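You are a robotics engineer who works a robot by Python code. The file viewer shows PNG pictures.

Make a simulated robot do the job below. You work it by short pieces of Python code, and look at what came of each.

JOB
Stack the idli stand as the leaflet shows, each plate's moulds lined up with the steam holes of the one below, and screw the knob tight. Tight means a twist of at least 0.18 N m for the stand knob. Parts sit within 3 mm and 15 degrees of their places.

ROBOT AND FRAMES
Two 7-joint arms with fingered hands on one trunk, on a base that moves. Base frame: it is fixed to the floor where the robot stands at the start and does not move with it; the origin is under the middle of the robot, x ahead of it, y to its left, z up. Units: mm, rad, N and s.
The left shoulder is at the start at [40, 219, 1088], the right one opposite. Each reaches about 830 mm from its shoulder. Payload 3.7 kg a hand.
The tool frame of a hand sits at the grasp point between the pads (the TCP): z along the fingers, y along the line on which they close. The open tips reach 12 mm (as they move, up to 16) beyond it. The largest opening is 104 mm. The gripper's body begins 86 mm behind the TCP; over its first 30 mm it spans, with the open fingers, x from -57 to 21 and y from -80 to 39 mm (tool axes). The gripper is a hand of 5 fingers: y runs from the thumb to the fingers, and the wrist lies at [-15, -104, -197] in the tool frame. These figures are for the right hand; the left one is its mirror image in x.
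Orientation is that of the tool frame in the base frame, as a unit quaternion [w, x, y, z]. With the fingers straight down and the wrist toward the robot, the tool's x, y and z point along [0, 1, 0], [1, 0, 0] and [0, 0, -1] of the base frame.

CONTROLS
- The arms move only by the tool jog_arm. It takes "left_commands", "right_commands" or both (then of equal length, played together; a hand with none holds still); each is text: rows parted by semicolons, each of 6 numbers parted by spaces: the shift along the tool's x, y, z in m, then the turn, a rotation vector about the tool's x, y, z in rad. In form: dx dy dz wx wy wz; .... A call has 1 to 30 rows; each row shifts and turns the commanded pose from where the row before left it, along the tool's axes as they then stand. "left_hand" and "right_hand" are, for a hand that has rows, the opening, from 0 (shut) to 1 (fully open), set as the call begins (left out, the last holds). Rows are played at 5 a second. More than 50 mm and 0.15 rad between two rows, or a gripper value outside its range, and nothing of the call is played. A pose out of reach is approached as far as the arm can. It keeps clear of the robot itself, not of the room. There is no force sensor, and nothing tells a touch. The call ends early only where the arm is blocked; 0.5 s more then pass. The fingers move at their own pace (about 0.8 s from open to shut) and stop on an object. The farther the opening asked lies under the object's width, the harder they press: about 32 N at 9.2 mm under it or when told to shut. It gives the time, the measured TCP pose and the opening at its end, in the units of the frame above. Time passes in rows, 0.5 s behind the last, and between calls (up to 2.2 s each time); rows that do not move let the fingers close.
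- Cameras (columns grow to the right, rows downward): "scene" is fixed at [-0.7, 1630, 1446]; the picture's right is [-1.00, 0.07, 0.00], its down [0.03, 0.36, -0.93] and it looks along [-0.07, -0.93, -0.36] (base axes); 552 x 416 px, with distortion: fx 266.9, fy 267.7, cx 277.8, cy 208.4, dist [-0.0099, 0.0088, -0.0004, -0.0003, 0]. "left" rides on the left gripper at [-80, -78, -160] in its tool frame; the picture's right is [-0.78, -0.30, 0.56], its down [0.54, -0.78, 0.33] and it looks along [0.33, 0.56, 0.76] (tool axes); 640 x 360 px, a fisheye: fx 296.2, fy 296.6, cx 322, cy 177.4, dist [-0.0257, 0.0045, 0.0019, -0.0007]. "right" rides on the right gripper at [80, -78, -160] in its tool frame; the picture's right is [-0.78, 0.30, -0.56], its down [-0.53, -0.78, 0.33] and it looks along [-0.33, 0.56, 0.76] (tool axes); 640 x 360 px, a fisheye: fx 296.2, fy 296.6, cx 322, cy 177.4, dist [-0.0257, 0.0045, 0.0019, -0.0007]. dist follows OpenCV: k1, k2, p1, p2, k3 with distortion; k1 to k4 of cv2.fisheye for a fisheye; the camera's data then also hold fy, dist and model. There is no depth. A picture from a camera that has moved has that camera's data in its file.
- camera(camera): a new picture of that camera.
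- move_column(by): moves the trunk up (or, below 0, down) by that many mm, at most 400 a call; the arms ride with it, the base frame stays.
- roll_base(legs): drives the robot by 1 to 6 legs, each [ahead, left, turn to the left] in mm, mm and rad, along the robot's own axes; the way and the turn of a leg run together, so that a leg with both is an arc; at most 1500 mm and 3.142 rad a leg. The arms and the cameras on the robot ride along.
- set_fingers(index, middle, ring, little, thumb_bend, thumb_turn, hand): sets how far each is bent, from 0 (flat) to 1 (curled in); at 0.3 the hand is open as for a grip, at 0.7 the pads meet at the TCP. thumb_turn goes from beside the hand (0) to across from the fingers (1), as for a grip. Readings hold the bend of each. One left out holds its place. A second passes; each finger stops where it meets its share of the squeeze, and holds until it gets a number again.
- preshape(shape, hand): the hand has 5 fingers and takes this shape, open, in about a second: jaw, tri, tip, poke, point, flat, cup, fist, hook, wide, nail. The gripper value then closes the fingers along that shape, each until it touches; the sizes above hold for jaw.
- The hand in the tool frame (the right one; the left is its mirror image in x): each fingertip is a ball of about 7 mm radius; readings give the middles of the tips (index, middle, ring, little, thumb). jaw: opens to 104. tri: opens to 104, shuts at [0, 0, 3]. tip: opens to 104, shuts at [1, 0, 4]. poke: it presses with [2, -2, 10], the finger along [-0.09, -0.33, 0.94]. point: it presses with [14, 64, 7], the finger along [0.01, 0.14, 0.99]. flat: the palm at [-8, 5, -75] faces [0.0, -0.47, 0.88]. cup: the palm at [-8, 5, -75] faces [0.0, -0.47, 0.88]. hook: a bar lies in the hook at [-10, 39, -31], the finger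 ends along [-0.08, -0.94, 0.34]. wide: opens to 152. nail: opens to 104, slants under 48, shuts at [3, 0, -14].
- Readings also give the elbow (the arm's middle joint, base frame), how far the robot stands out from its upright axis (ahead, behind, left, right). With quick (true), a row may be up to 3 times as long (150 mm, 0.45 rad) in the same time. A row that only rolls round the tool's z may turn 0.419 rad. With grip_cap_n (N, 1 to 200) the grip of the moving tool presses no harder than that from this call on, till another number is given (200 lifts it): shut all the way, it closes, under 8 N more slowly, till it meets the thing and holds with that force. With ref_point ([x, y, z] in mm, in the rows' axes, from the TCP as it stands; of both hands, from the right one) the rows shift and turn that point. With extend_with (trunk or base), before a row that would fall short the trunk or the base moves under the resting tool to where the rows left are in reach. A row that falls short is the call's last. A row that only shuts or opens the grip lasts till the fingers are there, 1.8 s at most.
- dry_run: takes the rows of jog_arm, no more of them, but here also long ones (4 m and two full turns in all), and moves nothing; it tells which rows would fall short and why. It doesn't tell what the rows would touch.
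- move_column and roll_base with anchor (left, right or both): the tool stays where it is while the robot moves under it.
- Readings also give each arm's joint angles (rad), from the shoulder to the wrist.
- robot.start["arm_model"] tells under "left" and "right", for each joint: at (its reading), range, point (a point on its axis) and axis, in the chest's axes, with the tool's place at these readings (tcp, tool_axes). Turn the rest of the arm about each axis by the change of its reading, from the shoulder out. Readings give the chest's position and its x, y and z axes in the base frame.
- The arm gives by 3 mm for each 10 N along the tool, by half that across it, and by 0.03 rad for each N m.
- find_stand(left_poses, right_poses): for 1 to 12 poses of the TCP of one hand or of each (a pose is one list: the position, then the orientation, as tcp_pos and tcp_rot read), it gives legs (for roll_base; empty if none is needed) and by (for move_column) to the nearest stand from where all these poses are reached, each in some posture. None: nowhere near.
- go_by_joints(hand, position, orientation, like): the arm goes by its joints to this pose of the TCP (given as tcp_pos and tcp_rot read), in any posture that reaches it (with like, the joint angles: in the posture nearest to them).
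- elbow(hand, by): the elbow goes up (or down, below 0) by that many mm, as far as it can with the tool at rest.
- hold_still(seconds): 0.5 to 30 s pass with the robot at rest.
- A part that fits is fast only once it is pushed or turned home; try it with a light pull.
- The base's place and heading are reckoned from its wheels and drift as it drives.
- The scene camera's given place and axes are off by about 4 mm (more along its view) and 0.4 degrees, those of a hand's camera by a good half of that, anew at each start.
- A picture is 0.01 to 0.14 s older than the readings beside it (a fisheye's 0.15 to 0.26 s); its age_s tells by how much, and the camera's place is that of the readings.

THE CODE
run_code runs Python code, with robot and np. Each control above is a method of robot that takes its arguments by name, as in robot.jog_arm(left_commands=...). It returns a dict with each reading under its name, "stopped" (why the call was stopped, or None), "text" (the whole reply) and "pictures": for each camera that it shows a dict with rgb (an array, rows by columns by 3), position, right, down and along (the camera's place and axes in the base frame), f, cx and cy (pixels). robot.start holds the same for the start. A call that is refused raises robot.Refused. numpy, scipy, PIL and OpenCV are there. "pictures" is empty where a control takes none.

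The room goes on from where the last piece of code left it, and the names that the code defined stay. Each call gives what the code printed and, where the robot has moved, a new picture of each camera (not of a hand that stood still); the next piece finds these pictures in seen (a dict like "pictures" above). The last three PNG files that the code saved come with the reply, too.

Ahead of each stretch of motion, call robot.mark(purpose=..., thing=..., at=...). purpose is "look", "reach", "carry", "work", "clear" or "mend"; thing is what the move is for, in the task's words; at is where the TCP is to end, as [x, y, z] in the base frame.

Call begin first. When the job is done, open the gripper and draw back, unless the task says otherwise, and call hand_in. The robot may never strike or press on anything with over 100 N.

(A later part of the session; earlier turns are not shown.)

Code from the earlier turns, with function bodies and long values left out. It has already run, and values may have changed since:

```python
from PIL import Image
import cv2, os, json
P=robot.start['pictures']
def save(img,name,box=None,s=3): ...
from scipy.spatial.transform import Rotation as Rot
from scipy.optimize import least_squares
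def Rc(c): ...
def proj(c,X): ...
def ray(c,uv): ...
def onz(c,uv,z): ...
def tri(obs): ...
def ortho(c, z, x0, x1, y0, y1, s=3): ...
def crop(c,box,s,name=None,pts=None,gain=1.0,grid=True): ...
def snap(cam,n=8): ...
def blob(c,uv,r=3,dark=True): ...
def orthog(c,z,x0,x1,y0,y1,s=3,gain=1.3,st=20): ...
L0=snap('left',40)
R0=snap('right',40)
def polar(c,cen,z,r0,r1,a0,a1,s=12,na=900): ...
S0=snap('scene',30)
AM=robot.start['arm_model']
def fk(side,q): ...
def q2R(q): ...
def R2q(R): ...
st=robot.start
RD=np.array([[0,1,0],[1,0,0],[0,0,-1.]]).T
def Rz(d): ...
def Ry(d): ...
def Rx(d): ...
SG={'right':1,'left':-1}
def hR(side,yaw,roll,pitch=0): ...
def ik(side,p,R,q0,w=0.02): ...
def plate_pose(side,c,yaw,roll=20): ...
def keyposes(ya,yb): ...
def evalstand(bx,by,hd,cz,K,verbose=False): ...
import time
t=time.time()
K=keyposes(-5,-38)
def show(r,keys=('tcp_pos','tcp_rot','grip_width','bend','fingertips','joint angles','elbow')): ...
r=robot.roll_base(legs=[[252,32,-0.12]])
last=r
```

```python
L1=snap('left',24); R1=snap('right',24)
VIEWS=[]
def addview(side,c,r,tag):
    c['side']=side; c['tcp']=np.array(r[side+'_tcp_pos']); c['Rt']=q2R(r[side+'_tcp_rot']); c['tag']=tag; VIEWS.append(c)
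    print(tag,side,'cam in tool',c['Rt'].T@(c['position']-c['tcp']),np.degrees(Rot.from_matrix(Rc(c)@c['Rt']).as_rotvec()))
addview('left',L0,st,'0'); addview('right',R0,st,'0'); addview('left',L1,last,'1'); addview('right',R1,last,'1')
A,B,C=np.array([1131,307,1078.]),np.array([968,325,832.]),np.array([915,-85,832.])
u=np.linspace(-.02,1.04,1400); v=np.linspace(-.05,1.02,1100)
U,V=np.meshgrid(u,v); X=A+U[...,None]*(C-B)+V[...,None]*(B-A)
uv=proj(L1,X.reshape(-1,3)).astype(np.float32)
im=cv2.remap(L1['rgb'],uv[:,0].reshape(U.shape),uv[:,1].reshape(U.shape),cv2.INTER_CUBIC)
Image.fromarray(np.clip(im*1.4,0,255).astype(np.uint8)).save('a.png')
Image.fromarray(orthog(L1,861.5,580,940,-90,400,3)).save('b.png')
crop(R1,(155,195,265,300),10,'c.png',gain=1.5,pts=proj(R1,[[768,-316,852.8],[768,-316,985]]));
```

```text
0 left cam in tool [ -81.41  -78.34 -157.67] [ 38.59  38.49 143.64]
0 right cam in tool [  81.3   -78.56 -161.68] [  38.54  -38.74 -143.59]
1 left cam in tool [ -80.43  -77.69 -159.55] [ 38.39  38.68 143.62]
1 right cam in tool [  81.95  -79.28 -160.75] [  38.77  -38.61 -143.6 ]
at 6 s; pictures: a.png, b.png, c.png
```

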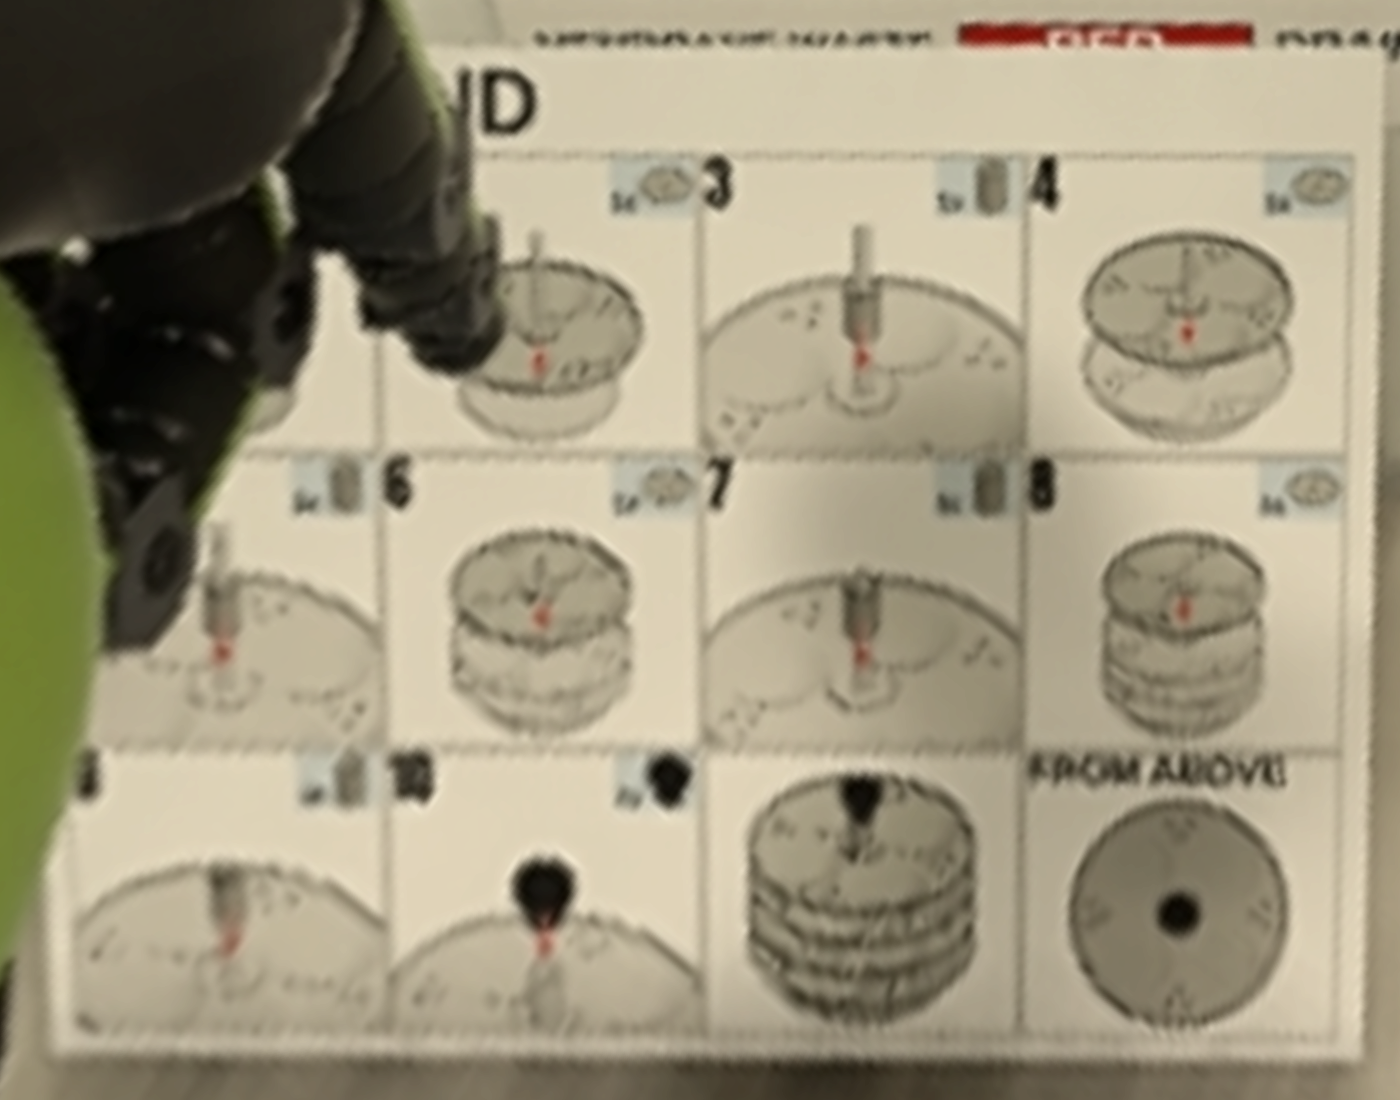

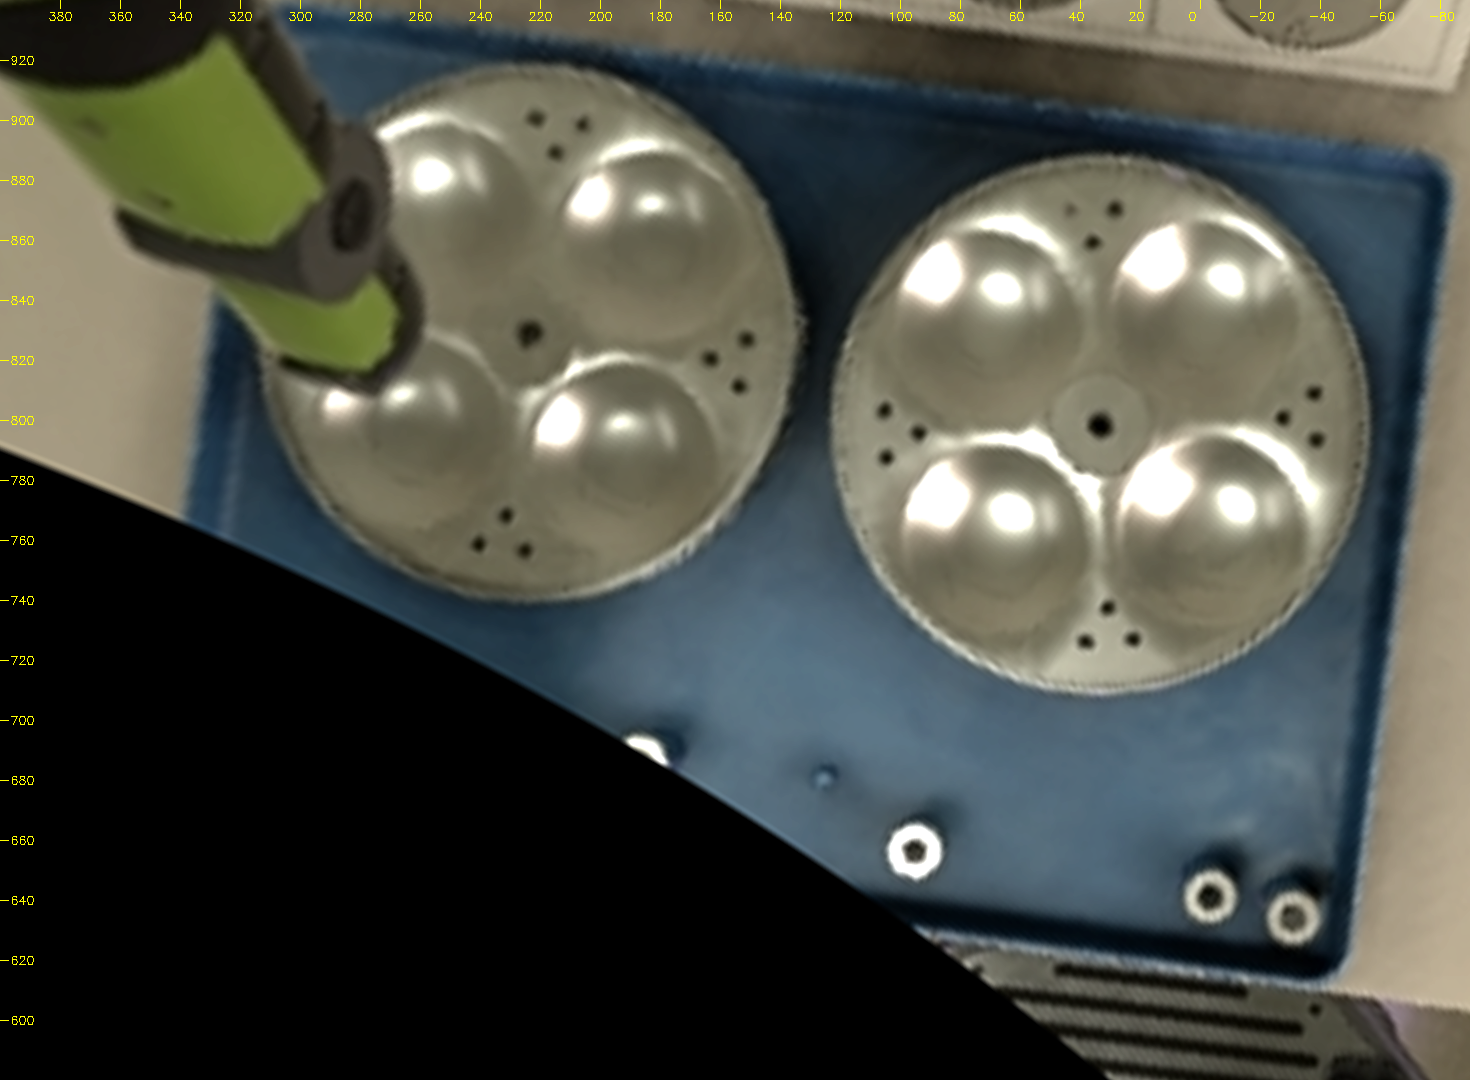

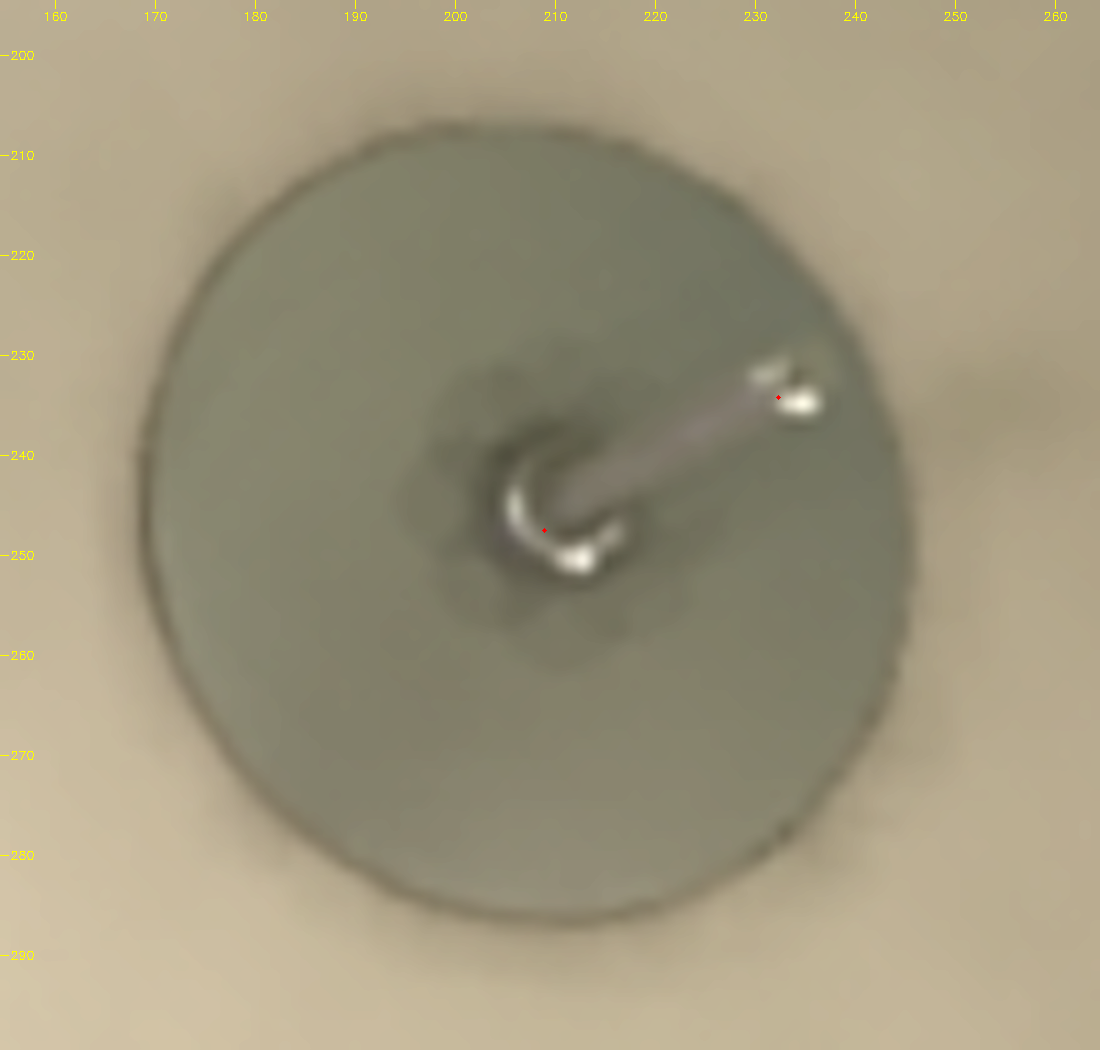

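```python
def mount(side):
    s=SG[side]; M=np.mean([Rc(v)@v['Rt'] for v in VIEWS[:4] if v['side']==side],0)
    return np.array([80.*s,-78,-160]),Rot.from_matrix(M).as_matrix()
MNT={s:mount(s) for s in SG}
def tcp_from_cam(c,side):
    t,M=MNT[side]; Rt=Rot.from_matrix(Rc(c)).as_matrix().T@M
    return c['position']-Rt@t,Rt
CMD={}
for s,c in (('left',L1),('right',R1)):
    CMD[s]=tcp_from_cam(c,s); print(s,CMD[s][0],last[s+'_tcp_pos'],np.degrees(Rot.from_matrix(CMD[s][1]@hR(s,0,0).T).as_rotvec()))
def lerp(a,b,t):
    return a[0]+(b[0]-a[0])*t, a[1]@Rot.from_rotvec(Rot.from_matrix(a[1].T@b[1]).as_rotvec()*t).as_matrix()
def ease(n,ramp=2):
    w=np.array([min(1,(i+1)/(ramp+1),(n-i)/(ramp+1)) for i in range(n)]); return np.cumsum(w)/w.sum()
def rows_from(p0,poses):
    out=[]; p,R=p0
    for pp,RR in poses:
        d=R.T@(pp-p)/1000; w=Rot.from_matrix(R.T@RR).as_rotvec()
        assert np.linalg.norm(d)<=0.0499 and np.linalg.norm(w)<=0.1495,(d,w)
        out.append(' '.join('%.6f'%x for x in np.r_[d,w])); p,R=pp,RR
    return '; '.join(out)
def dense(ways,blend=0.0,m=60):
    # ways: list of poses -> dense list of poses, corners rounded by smoothing
    D=[ways[0]]
    for a,b in zip(ways[:-1],ways[1:]): D+=[lerp(a,b,t) for t in np.linspace(0,1,m+1)[1:]]
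    return D
def plan(paths,v=40,w=0.12,ramp=2,rnd=0):
    # paths: {side:[pose,...]} same number of way points; timed together
    D={s:dense([CMD[s]]+list(p)) for s,p in paths.items()}
    N=len(next(iter(D.values()))); cost=np.zeros(N-1)
    for s,d in D.items():
        cost=np.maximum(cost,[max(np.linalg.norm(b[0]-a[0])/v,np.linalg.norm(Rot.from_matrix(a[1].T@b[1]).as_rotvec())/w) for a,b in zip(d[:-1],d[1:])])
    S=np.r_[0,np.cumsum(cost+1e-9)]; n=1
    while np.diff(np.r_[0,ease(n,ramp)]).max()*S[-1]>1.0001: n+=1
    out={}
    for s,d in D.items():
        L=[]
        for e in ease(n,ramp):
            x=np.interp(e*S[-1],S,np.arange(N)); i=min(int(x),N-2); L.append(lerp(d[i],d[i+1],x-i))
        for k in range(rnd):
            Q=[CMD[s]]+L; L=[((Q[i-1][0]+2*Q[i][0]+Q[i+1][0])/4,Q[i][1]) for i in range(1,len(Q)-1)]+[Q[-1]]
        out[s]=L
    return out
def dry(pl):
    r=robot.dry_run(**{s+'_commands':rows_from(CMD[s],p) for s,p in pl.items()}); print(len(next(iter(pl.values()))),'rows:',r['text']); return r
def play(pl,quiet=False,**kw):
    global last
    n=len(next(iter(pl.values())))
    for i in range(0,n,30):
        r=robot.jog_arm(**{s+'_commands':rows_from(CMD[s],p[i:i+30]) for s,p in pl.items()},**kw)
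        for s,p in pl.items(): CMD[s]=p[i:i+30][-1]
        last=r
        if r['stopped']: print('STOPPED',r['stopped'],r['text']); break
    if not quiet: report(r,pl.keys())
    return r
def report(r,sides):
    for s in sides:
        p,R=CMD[s]; msg=f"{s} cmd {p} read-cmd {np.array(r[s+'_tcp_pos'])-p}"
        if s in r['pictures']:
            pc,Rq=tcp_from_cam(r['pictures'][s],s); msg+=f" cam-cmd {pc-p} rot {np.degrees(Rot.from_matrix(Rq@R.T).as_rotvec())}"
        print(msg,'w',r[s+'_grip_width'],'q',r[s+'_joint angles'])
    print('clock',r['clock'],'chest',r['chest position'])
TIPM=np.array([0,-1,2.2])
def hold(side,c,yaw,off,roll=20):
    R=hR(side,yaw,roll); return np.array(c,float)+Rz(yaw)@np.array([0,-SG[side]*off,0])-R@TIPM,R
cA=np.array([798.5,33.3,861])
pl=plan({s:[hold(s,cA+[0,0,42],-6,82)] for s in SG})
dry(pl);
```

```text
left [ 836.31  109.95 1212.8 ] [835.9, 110.7, 1213.3] [ 0.08  0.29 -6.69]
right [ 740.9  -326.99 1164.74] [742.1, -328.8, 1163.9] [ 0.08  0.19 -6.78]
12 rows: every row is in reach
left fingertips at the last pose, as now bent (base frame): [[865.0, 110.0, 905.0], [806.0, 141.0, 948.0], [805.0, 159.0, 950.0], [805.0, 172.0, 953.0], [748.0, 122.0, 905.0]]
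right fingertips at the last pose, as now bent (base frame): [[849.0, -55.0, 904.0], [784.0, -73.0, 947.0], [780.0, -90.0, 949.0], [777.0, -103.0, 951.0], [731.0, -42.0, 904.0]]
at 6 s; pictures: scene
```

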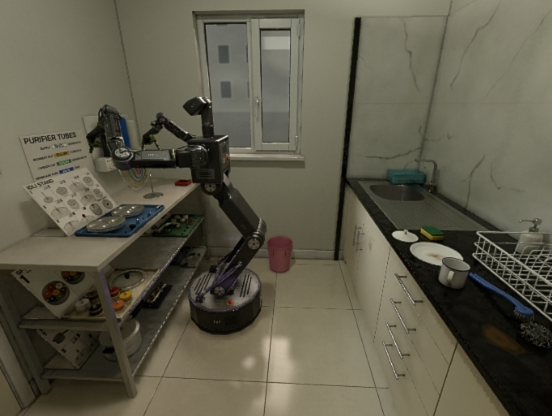

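```python
robot.mark(purpose='reach',thing='idli plate',at=[791,-45,862])
r=play(pl)
L2=snap('left',12); R2=snap('right',12); addview('left',L2,r,'2'); addview('right',R2,r,'2')
crop(L2,(0,0,640,360),2,'a.png',gain=1.4); crop(R2,(0,0,640,360),2,'b.png',gain=1.4); show(r)
```

```text
right cmd [790.84 -49.1  905.07] read-cmd [0.46 0.5  0.83] w 104.0 q [0.944, 0.419, -1.094, 1.712, -2.56, 1.23, -1.925]
left cmd [808.14 115.49 905.07] read-cmd [-0.94  0.61  1.43] w 103.9 q [0.764, 0.791, -0.841, 1.829, 0.799, -1.101, 0.951]
clock 9.9 chest [258.4, 16.6, 1195.4]
2 left cam in tool [ -78.08  -76.69 -158.57] [ 38.43  38.43 143.6 ]
2 right cam in tool [  82.45  -77.14 -160.64] [  38.57  -38.39 -143.58]
stopped None clock 9.9
  left tcp_pos [807.2, 116.1, 906.5]
  left tcp_rot [0.117, 0.731, 0.66, -0.13]
  left grip_width 103.9
  left bend [0.3, 0.93, 0.95, 0.96, 0.3, 0.97]
  left fingertips [[0.2, 58.1, 2.0], [8.8, -3.7, -46.4], [24.8, -7.0, -54.9], [35.9, -8.1, -61.8], [0.7, -59.8, 2.0]]
  left joint angles [0.764, 0.791, -0.841, 1.829, 0.799, -1.101, 0.951]
  left elbow [517.7, 423.3, 1037.6]
  right tcp_pos [791.3, -48.6, 905.9]
  right tcp_rot [-0.116, 0.733, 0.658, 0.127]
  right grip_width 104.0
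  right bend [0.3, 0.93, 0.95, 0.96, 0.3, 0.97]
  right fingertips [[0.5, 58.3, 2.3], [-8.7, -4.2, -47.0], [-25.5, -6.9, -54.5], [-36.1, -8.2, -61.1], [-0.5, -60.5, 2.4]]
  right joint angles [0.944, 0.419, -1.094, 1.712, -2.56, 1.23, -1.925]
  right elbow [501.7, -345.1, 1031.4]
  base [253.7, 15.7, -0.123] chest [258.4, 16.6, 1195.4]
at 10 s; pictures: scene, right, left, a.png, b.png
```

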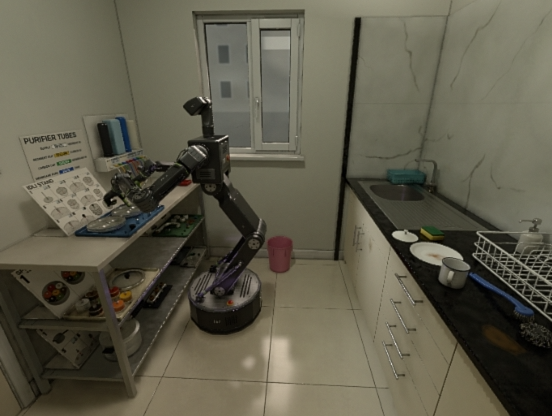

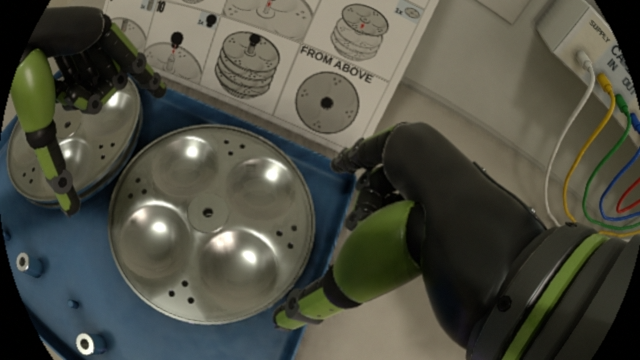

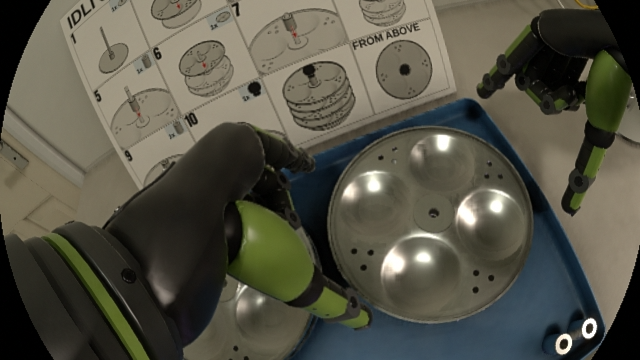

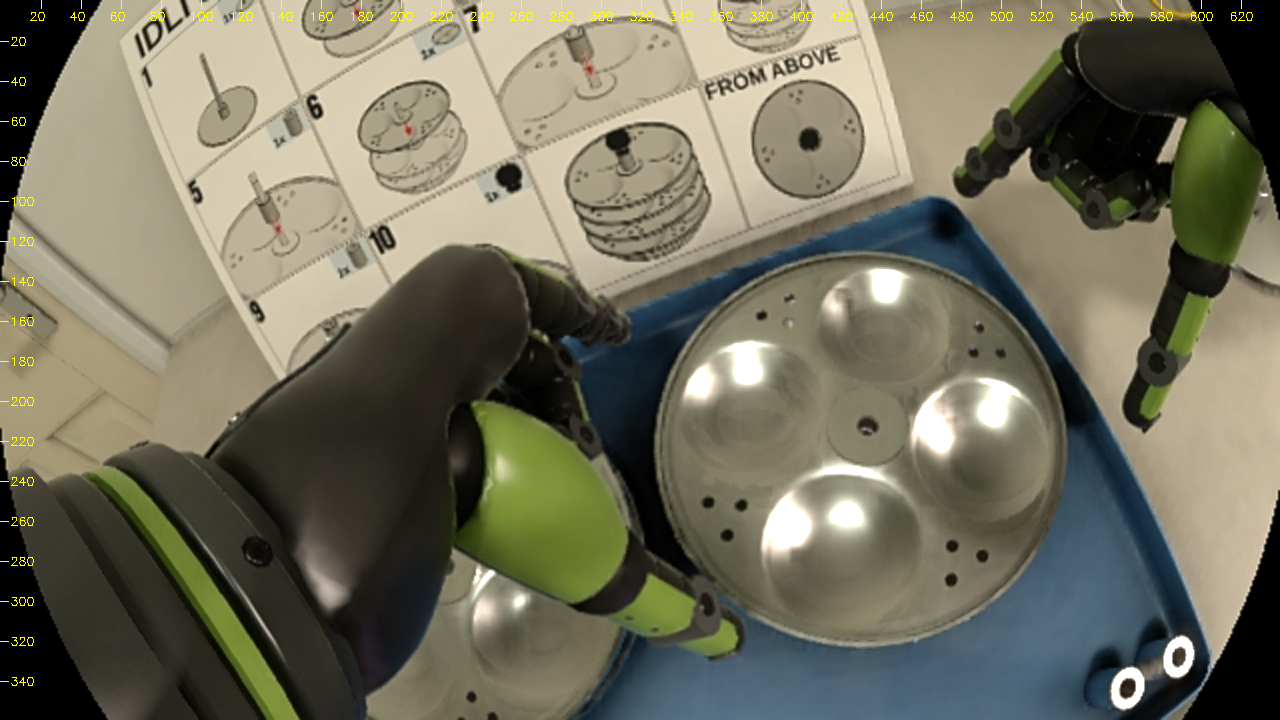

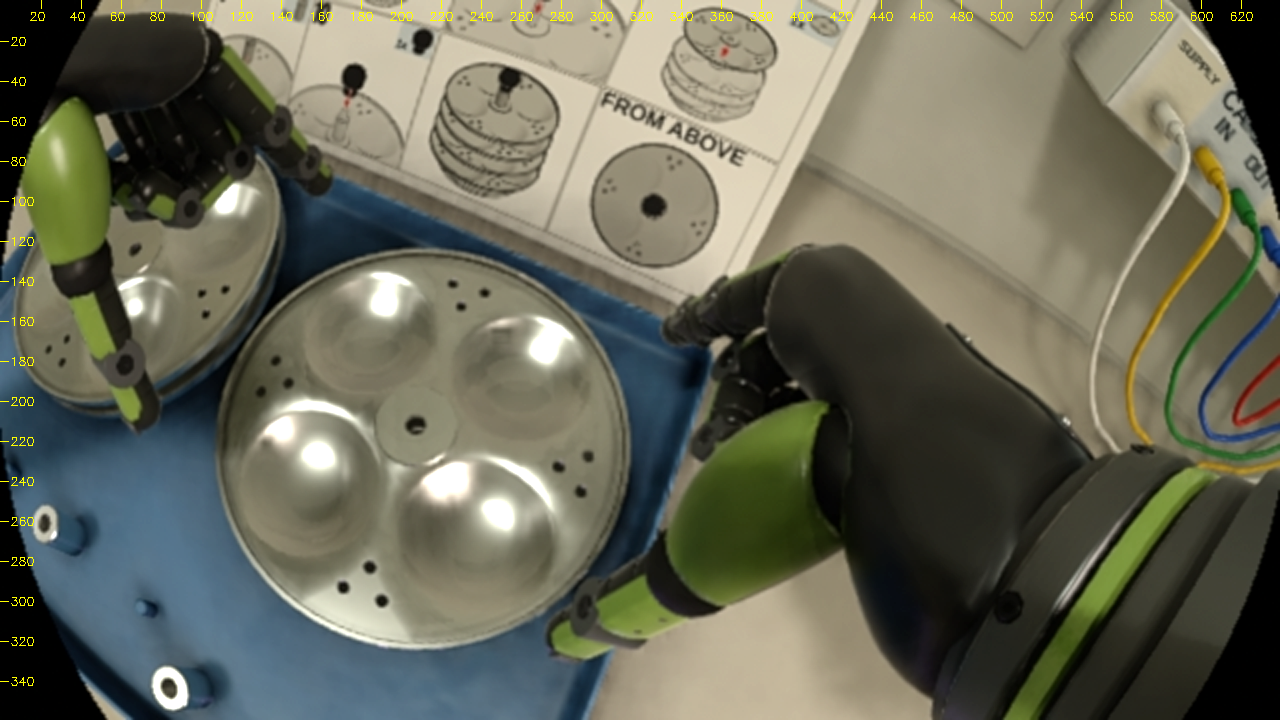

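```python
def holes(r1=60.8,r2=71.3,t=7.8):
    H=[]
    for k in range(4):
        for p in ([r1,0,0],[r2,t,0],[r2,-t,0]): H.append(Rz(90*k)@np.array(p))
    return np.array(H)
H=holes()
def find_dark(c,uv,search=6,r=3.0):
    g=c['rgb'].astype(np.float32).mean(2)
    d=cv2.GaussianBlur(g,(0,0),r*1.3)-cv2.GaussianBlur(g,(0,0),r*0.5)
    d=d/(cv2.GaussianBlur(g,(0,0),r*1.3)+10)
    u,v=int(round(uv[0])),int(round(uv[1]))
    if u<search+2 or v<search+2 or u>637-search or v>357-search: return None
    p=d[v-search:v+search+1,u-search:u+search+1]; j,i=np.unravel_index(p.argmax(),p.shape)
    if p.max()<0.07 or i in (0,2*search) or j in (0,2*search): return None
    return blob(c,(u-search+i,v-search+j),r*1.45)
def detect(c,cen,R,search=6):
    X=cen+H@R.T; uv=proj(c,X); out={}
    for i in range(12):
        r=2.4*c['f']/np.linalg.norm(X[i]-c['position'])
        b=find_dark(c,uv[i],search,max(r,1.6))
        if b is not None: out[i]=b
    return out
dL=detect(L2,cA,Rz(2.5)); dR=detect(R2,cA,Rz(2.5))
XX={}
for i in range(12):
    if i in dL and i in dR:
        X,e=tri([(L2,dL[i]),(R2,dR[i])]); XX[i]=X; print(i,X,e,Rz(-2.5)@(X-cA))
def tips(r,s,pose=None):
    p,R=pose if pose else CMD[s]
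    return p+np.array(r[s+'_fingertips'])@R.T
for s,c in (('left',L2),('right',R2)):
    pc,Rq=tcp_from_cam(c,s); p,R=CMD[s]; pf,Rf,_=fk(s,r[s+'_joint angles']); C=np.array(r['chest axes']).T
    print(s,'cam',pc-p,np.degrees(Rot.from_matrix(Rq@R.T).as_rotvec()),'read',np.array(r[s+'_tcp_pos'])-p,np.degrees(Rot.from_matrix(q2R(r[s+'_tcp_rot'])@R.T).as_rotvec()),'fk',C@pf+r['chest position']-p)
crop(L2,(465,20,625,225),6,'a.png',gain=2,pts=proj(L2,tips(r,'right')))
crop(R2,(15,15,175,225),6,'b.png',gain=2,pts=proj(R2,tips(r,'left')))
Image.fromarray(np.hstack([crop(L2,(405,185,465,245),11,gain=1.5),crop(R2,(178,183,238,243),11,gain=1.5)])).save('c.png')
```

```text
1 [870.64  47.55 857.01] [[-0.4, -0.8], [-0.3, 0.8]] [72.69 11.09 -3.99]
2 [872.26  31.63 856.18] [[-0.3, -0.6], [-0.2, 0.6]] [73.61 -4.88 -4.82]
3 [796.31  97.4  858.64] [[-0.1, -0.4], [-0.1, 0.3]] [ 0.6  64.13 -2.36]
4 [787.87 107.7  858.99] [[0.0, -0.1], [-0.0, 0.1]] [-7.38 74.8  -2.01]
5 [803.55 108.33 859.02] [[-0.0, -0.3], [-0.1, 0.2]] [ 8.32 74.74 -1.98]
6 [738.42  34.12 855.51] [[0.1, 0.3], [0.2, -0.3]] [-59.99   3.44  -5.49]
7 [727.88  25.63 855.07] [[0.2, 0.4], [0.2, -0.4]] [-70.89  -4.58  -5.93]
9 [802.67 -25.2  854.12] [[-0.3, -0.5], [-0.1, 0.5]] [  1.62 -58.63  -6.88]
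10 [810.92 -36.02 854.47] [[-0.3, -0.6], [-0.2, 0.7]] [  9.38 -69.8   -6.53]
11 [795.47 -36.83 853.34] [[-0.2, -0.3], [-0.1, 0.4]] [ -6.09 -69.93  -7.66]
left cam [ 0.2   1.7  -0.71] [-0.12  0.15  0.06] read [-0.94  0.61  1.43] [-0.14  0.05  0.15] fk [-1.91  0.67  2.32]
right cam [1.   2.68 2.01] [-0.16  0.38 -0.02] read [0.46 0.5  0.83] [-0.17  0.19 -0.14] fk [-1.11 -0.69  1.75]
at 10 s; pictures: a.png, b.png, c.png
```

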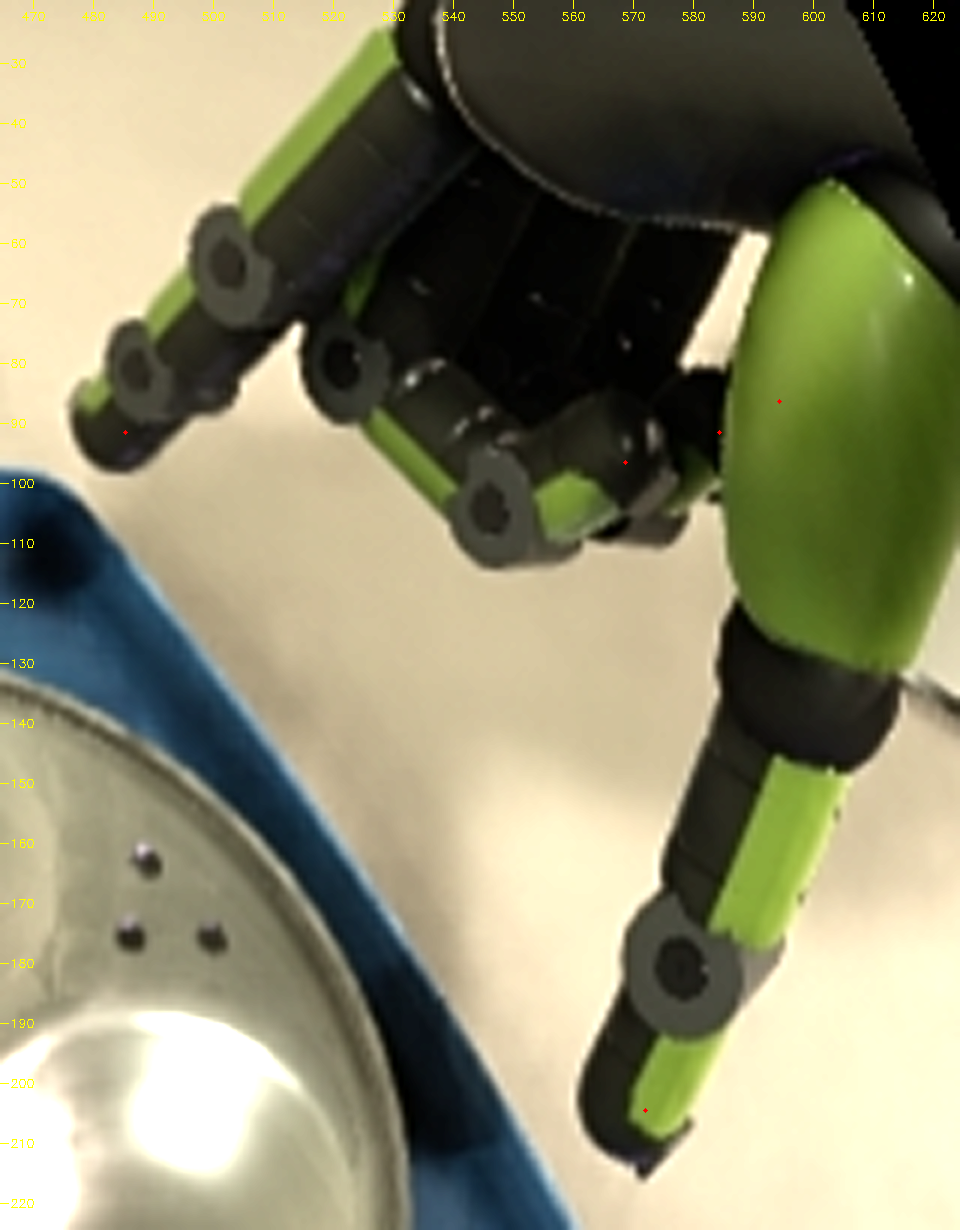

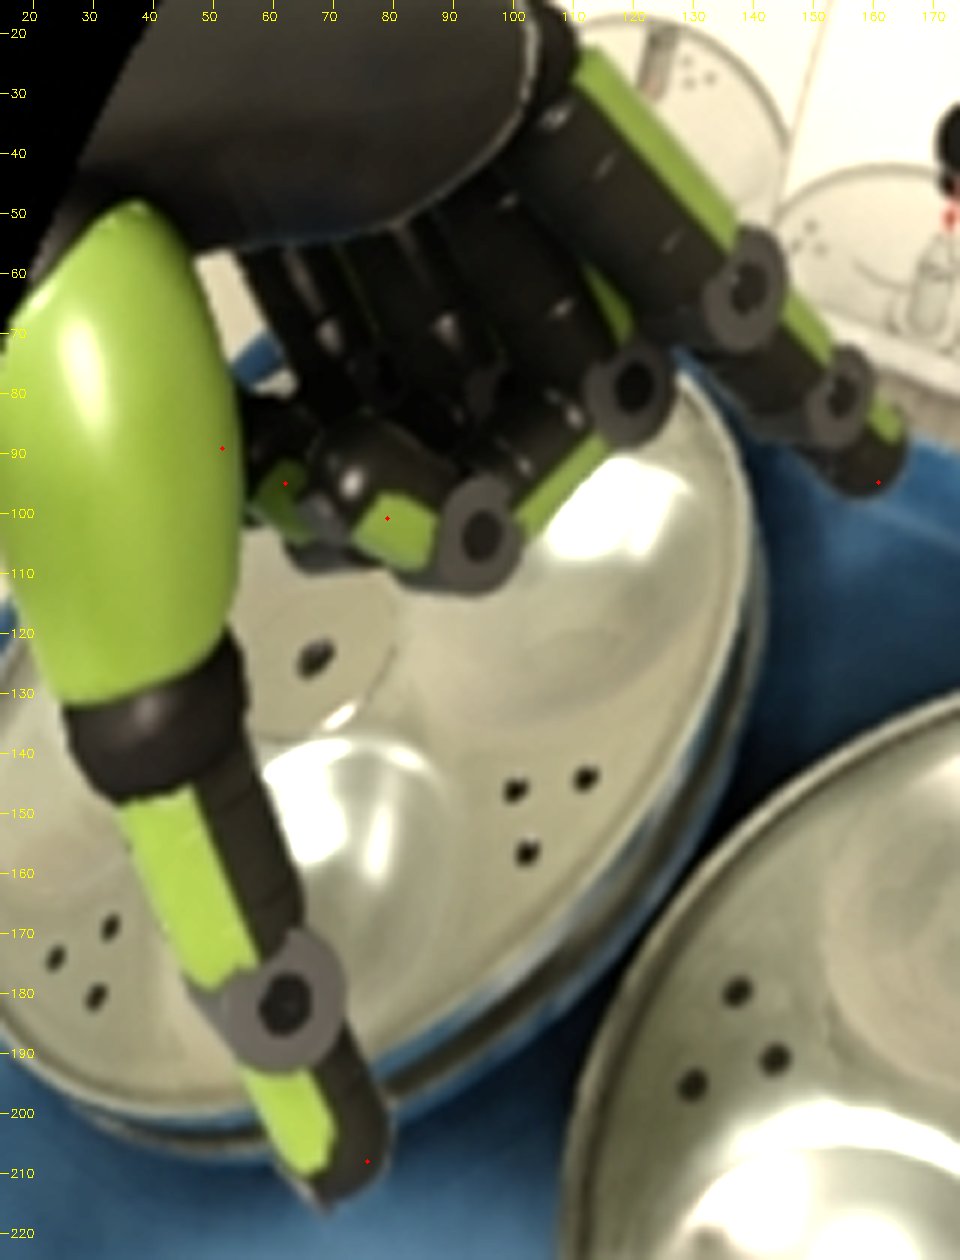

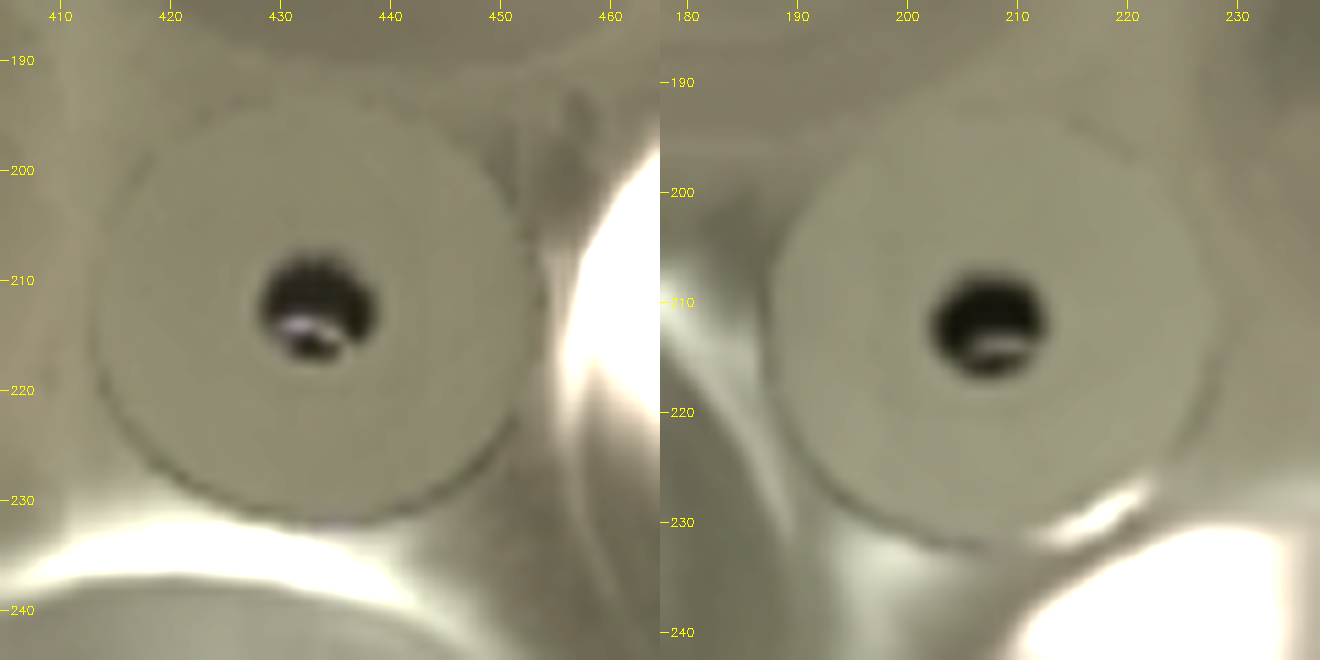

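```python
TIP={'i':np.array([0.2,58.3,2.2]),'t':np.array([0,-60.1,2.2])}
def circ(c,X,r=7,n=40):
    d=X-c['position']; d/=np.linalg.norm(d); a=np.cross(d,[0,0,1]); a/=np.linalg.norm(a); b=np.cross(d,a)
    t=np.linspace(0,2*np.pi,n,endpoint=False); return proj(c,X+r*(np.outer(np.cos(t),a)+np.outer(np.sin(t),b)))
def camat(c,pose,mnt=None):
    t,M=mnt if mnt else MNT[c['side']]; d=dict(c); p,R=pose
    d['position']=p+R@t; A=M@R.T; d['right'],d['down'],d['along']=A; return d
ims=[]
for c in (L2,R2):
    cc=camat(c,CMD[c['side']]); row=[]
    for s in (c['side'],'left' if c['side']=='right' else 'right'):
        for k in 'it':
            X=CMD[s][0]+CMD[s][1]@TIP[k]; u,v=proj(cc,X)[0]; print(c['side'],s,k,u,v)
            row.append(crop(c,(int(u)-20,int(v)-20,int(u)+20,int(v)+20),9,pts=circ(cc,X,n=24),gain=2.2))
    ims.append(np.hstack(row))
Image.fromarray(np.vstack(ims)).save('a.png')
```

```text
left left i 305.61895027423463 165.9168482223126
left left t 360.29471043327015 317.7383104147568
left right i 483.9562542727109 92.39947721146275
left right t 570.0493625506256 205.1105544838506
right right i 337.2723652256446 165.7903869707029
right right t 283.0709537919274 317.9161459821515
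right left i 159.0690318374944 92.52043107169935
right left t 73.27102094022086 205.28380827714832
at 10 s; pictures: a.png
```

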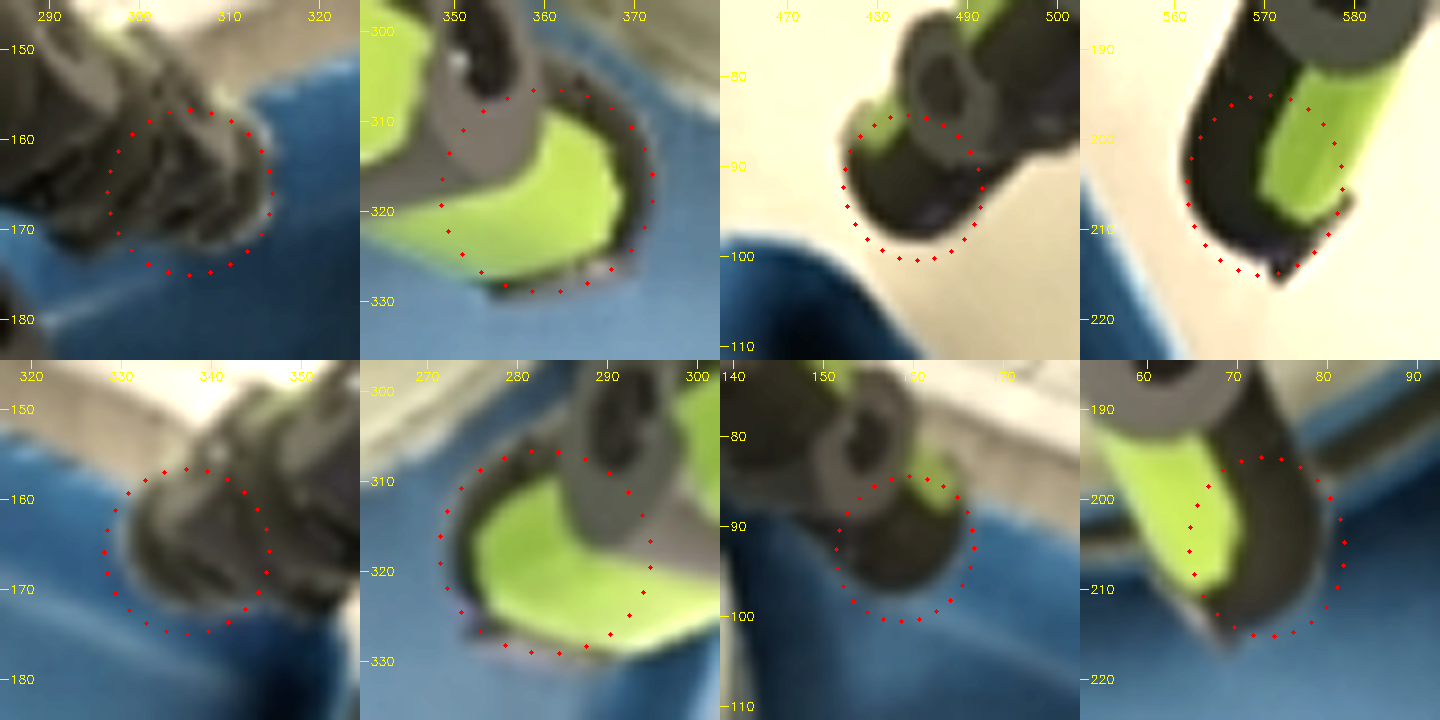

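```python
from scipy.ndimage import map_coordinates, gaussian_filter
def edge_pts(c,cen,rad,a0,a1,n=7,span=4):
    g=gaussian_filter(c['rgb'].astype(float),(0.6,0.6,0)); out=[]
    for a in np.radians(np.linspace(a0,a1,n)):
        rs=np.arange(rad-span,rad+span,0.1); d=np.array([np.cos(a),np.sin(a)])
        pr=np.array([map_coordinates(g[...,k],[cen[1]+rs*d[1],cen[0]+rs*d[0]],order=3) for k in range(3)])
        gr=np.linalg.norm(np.gradient(pr,axis=1),axis=0); out.append(np.array(cen)+d*rs[gr.argmax()])
    return np.array(out)
SIL=[(L2,'left','i',edge_pts(L2,(306.5,164),8.3,10,110,span=2.5)),(L2,'left','t',edge_pts(L2,(360.3,317),11.8,-70,10,span=2.5)),
(L2,'right','i',edge_pts(L2,(484,90.5),7.8,60,190,span=3)),(L2,'right','t',edge_pts(L2,(570,204.5),9,105,190,span=3)),
(R2,'right','i',edge_pts(R2,(338.5,164),8.3,80,190,span=2.5)),(R2,'right','t',edge_pts(R2,(284.5,317),11.8,170,250,span=2.5)),
(R2,'left','i',edge_pts(R2,(157.8,89.5),7.8,0,110,span=3)),(R2,'left','t',edge_pts(R2,(71,204.5),9,20,75,span=3))]
ims=[crop(c,(int(e[:,0].mean())-20,int(e[:,1].mean())-20,int(e[:,0].mean())+20,int(e[:,1].mean())+20),9,pts=e,gain=2.2) for c,s,k,e in SIL]
Image.fromarray(np.vstack([np.hstack(ims[:4]),np.hstack(ims[4:])])).save('a.png')
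L2['cmd']=CMD['left']; R2['cmd']=CMD['right']
cB=np.array([828.5,223.5,861])
# hole detections
for c in (L0,R0): c['A']=detect(c,np.array([791.3,35,861]),Rz(3),4); c['B']=detect(c,np.array([820.5,223.5,861]),Rz(-7.5),4) if c is L0 else {}
L1['A']=detect(L1,cA,Rz(2.5),4); L1['B']=detect(L1,cB,Rz(-7.5),4); R1['A']=detect(R1,cA,Rz(2.5),4); R1['B']={}
L2['A']=dL; R2['A']=dR; R2['B']=detect(R2,cB+[0,0,-2],Rz(-7.5),6); L2['B']={}
def dbg(c,key):
    return crop(c,(0,0,640,360),2,pts=list(c['A'].values())+list(c['B'].values()),grid=False,gain=1.3)
Image.fromarray(np.vstack([dbg(L1,0),dbg(R1,0)])).save('b.png')
Image.fromarray(np.vstack([dbg(L0,0)[:480],dbg(R2,0)])).save('c.png')
for c in VIEWS: print(c['side'],c['tag'],list(c['A']),list(c['B']))
```

```text
left 0 [0, 1, 2, 3, 4, 5, 6, 7, 8, 9, 10, 11] [1, 2, 6, 7, 8, 9, 10, 11]
right 0 [6, 7, 8, 9, 10, 11] []
left 1 [0, 1, 2, 3, 4, 5, 6, 7, 8, 9, 10, 11] [0, 1, 2, 3, 5, 6, 7, 8, 9, 10, 11]
right 1 [0, 1, 2, 3, 4, 5, 6, 7, 8, 9, 10, 11] []
left 2 [1, 2, 3, 4, 5, 6, 7, 9, 10, 11] []
right 2 [0, 1, 2, 3, 4, 5, 6, 7, 8, 9, 10, 11] [1, 6, 7, 8, 9, 10, 11]
at 10 s; pictures: a.png, b.png, c.png
```

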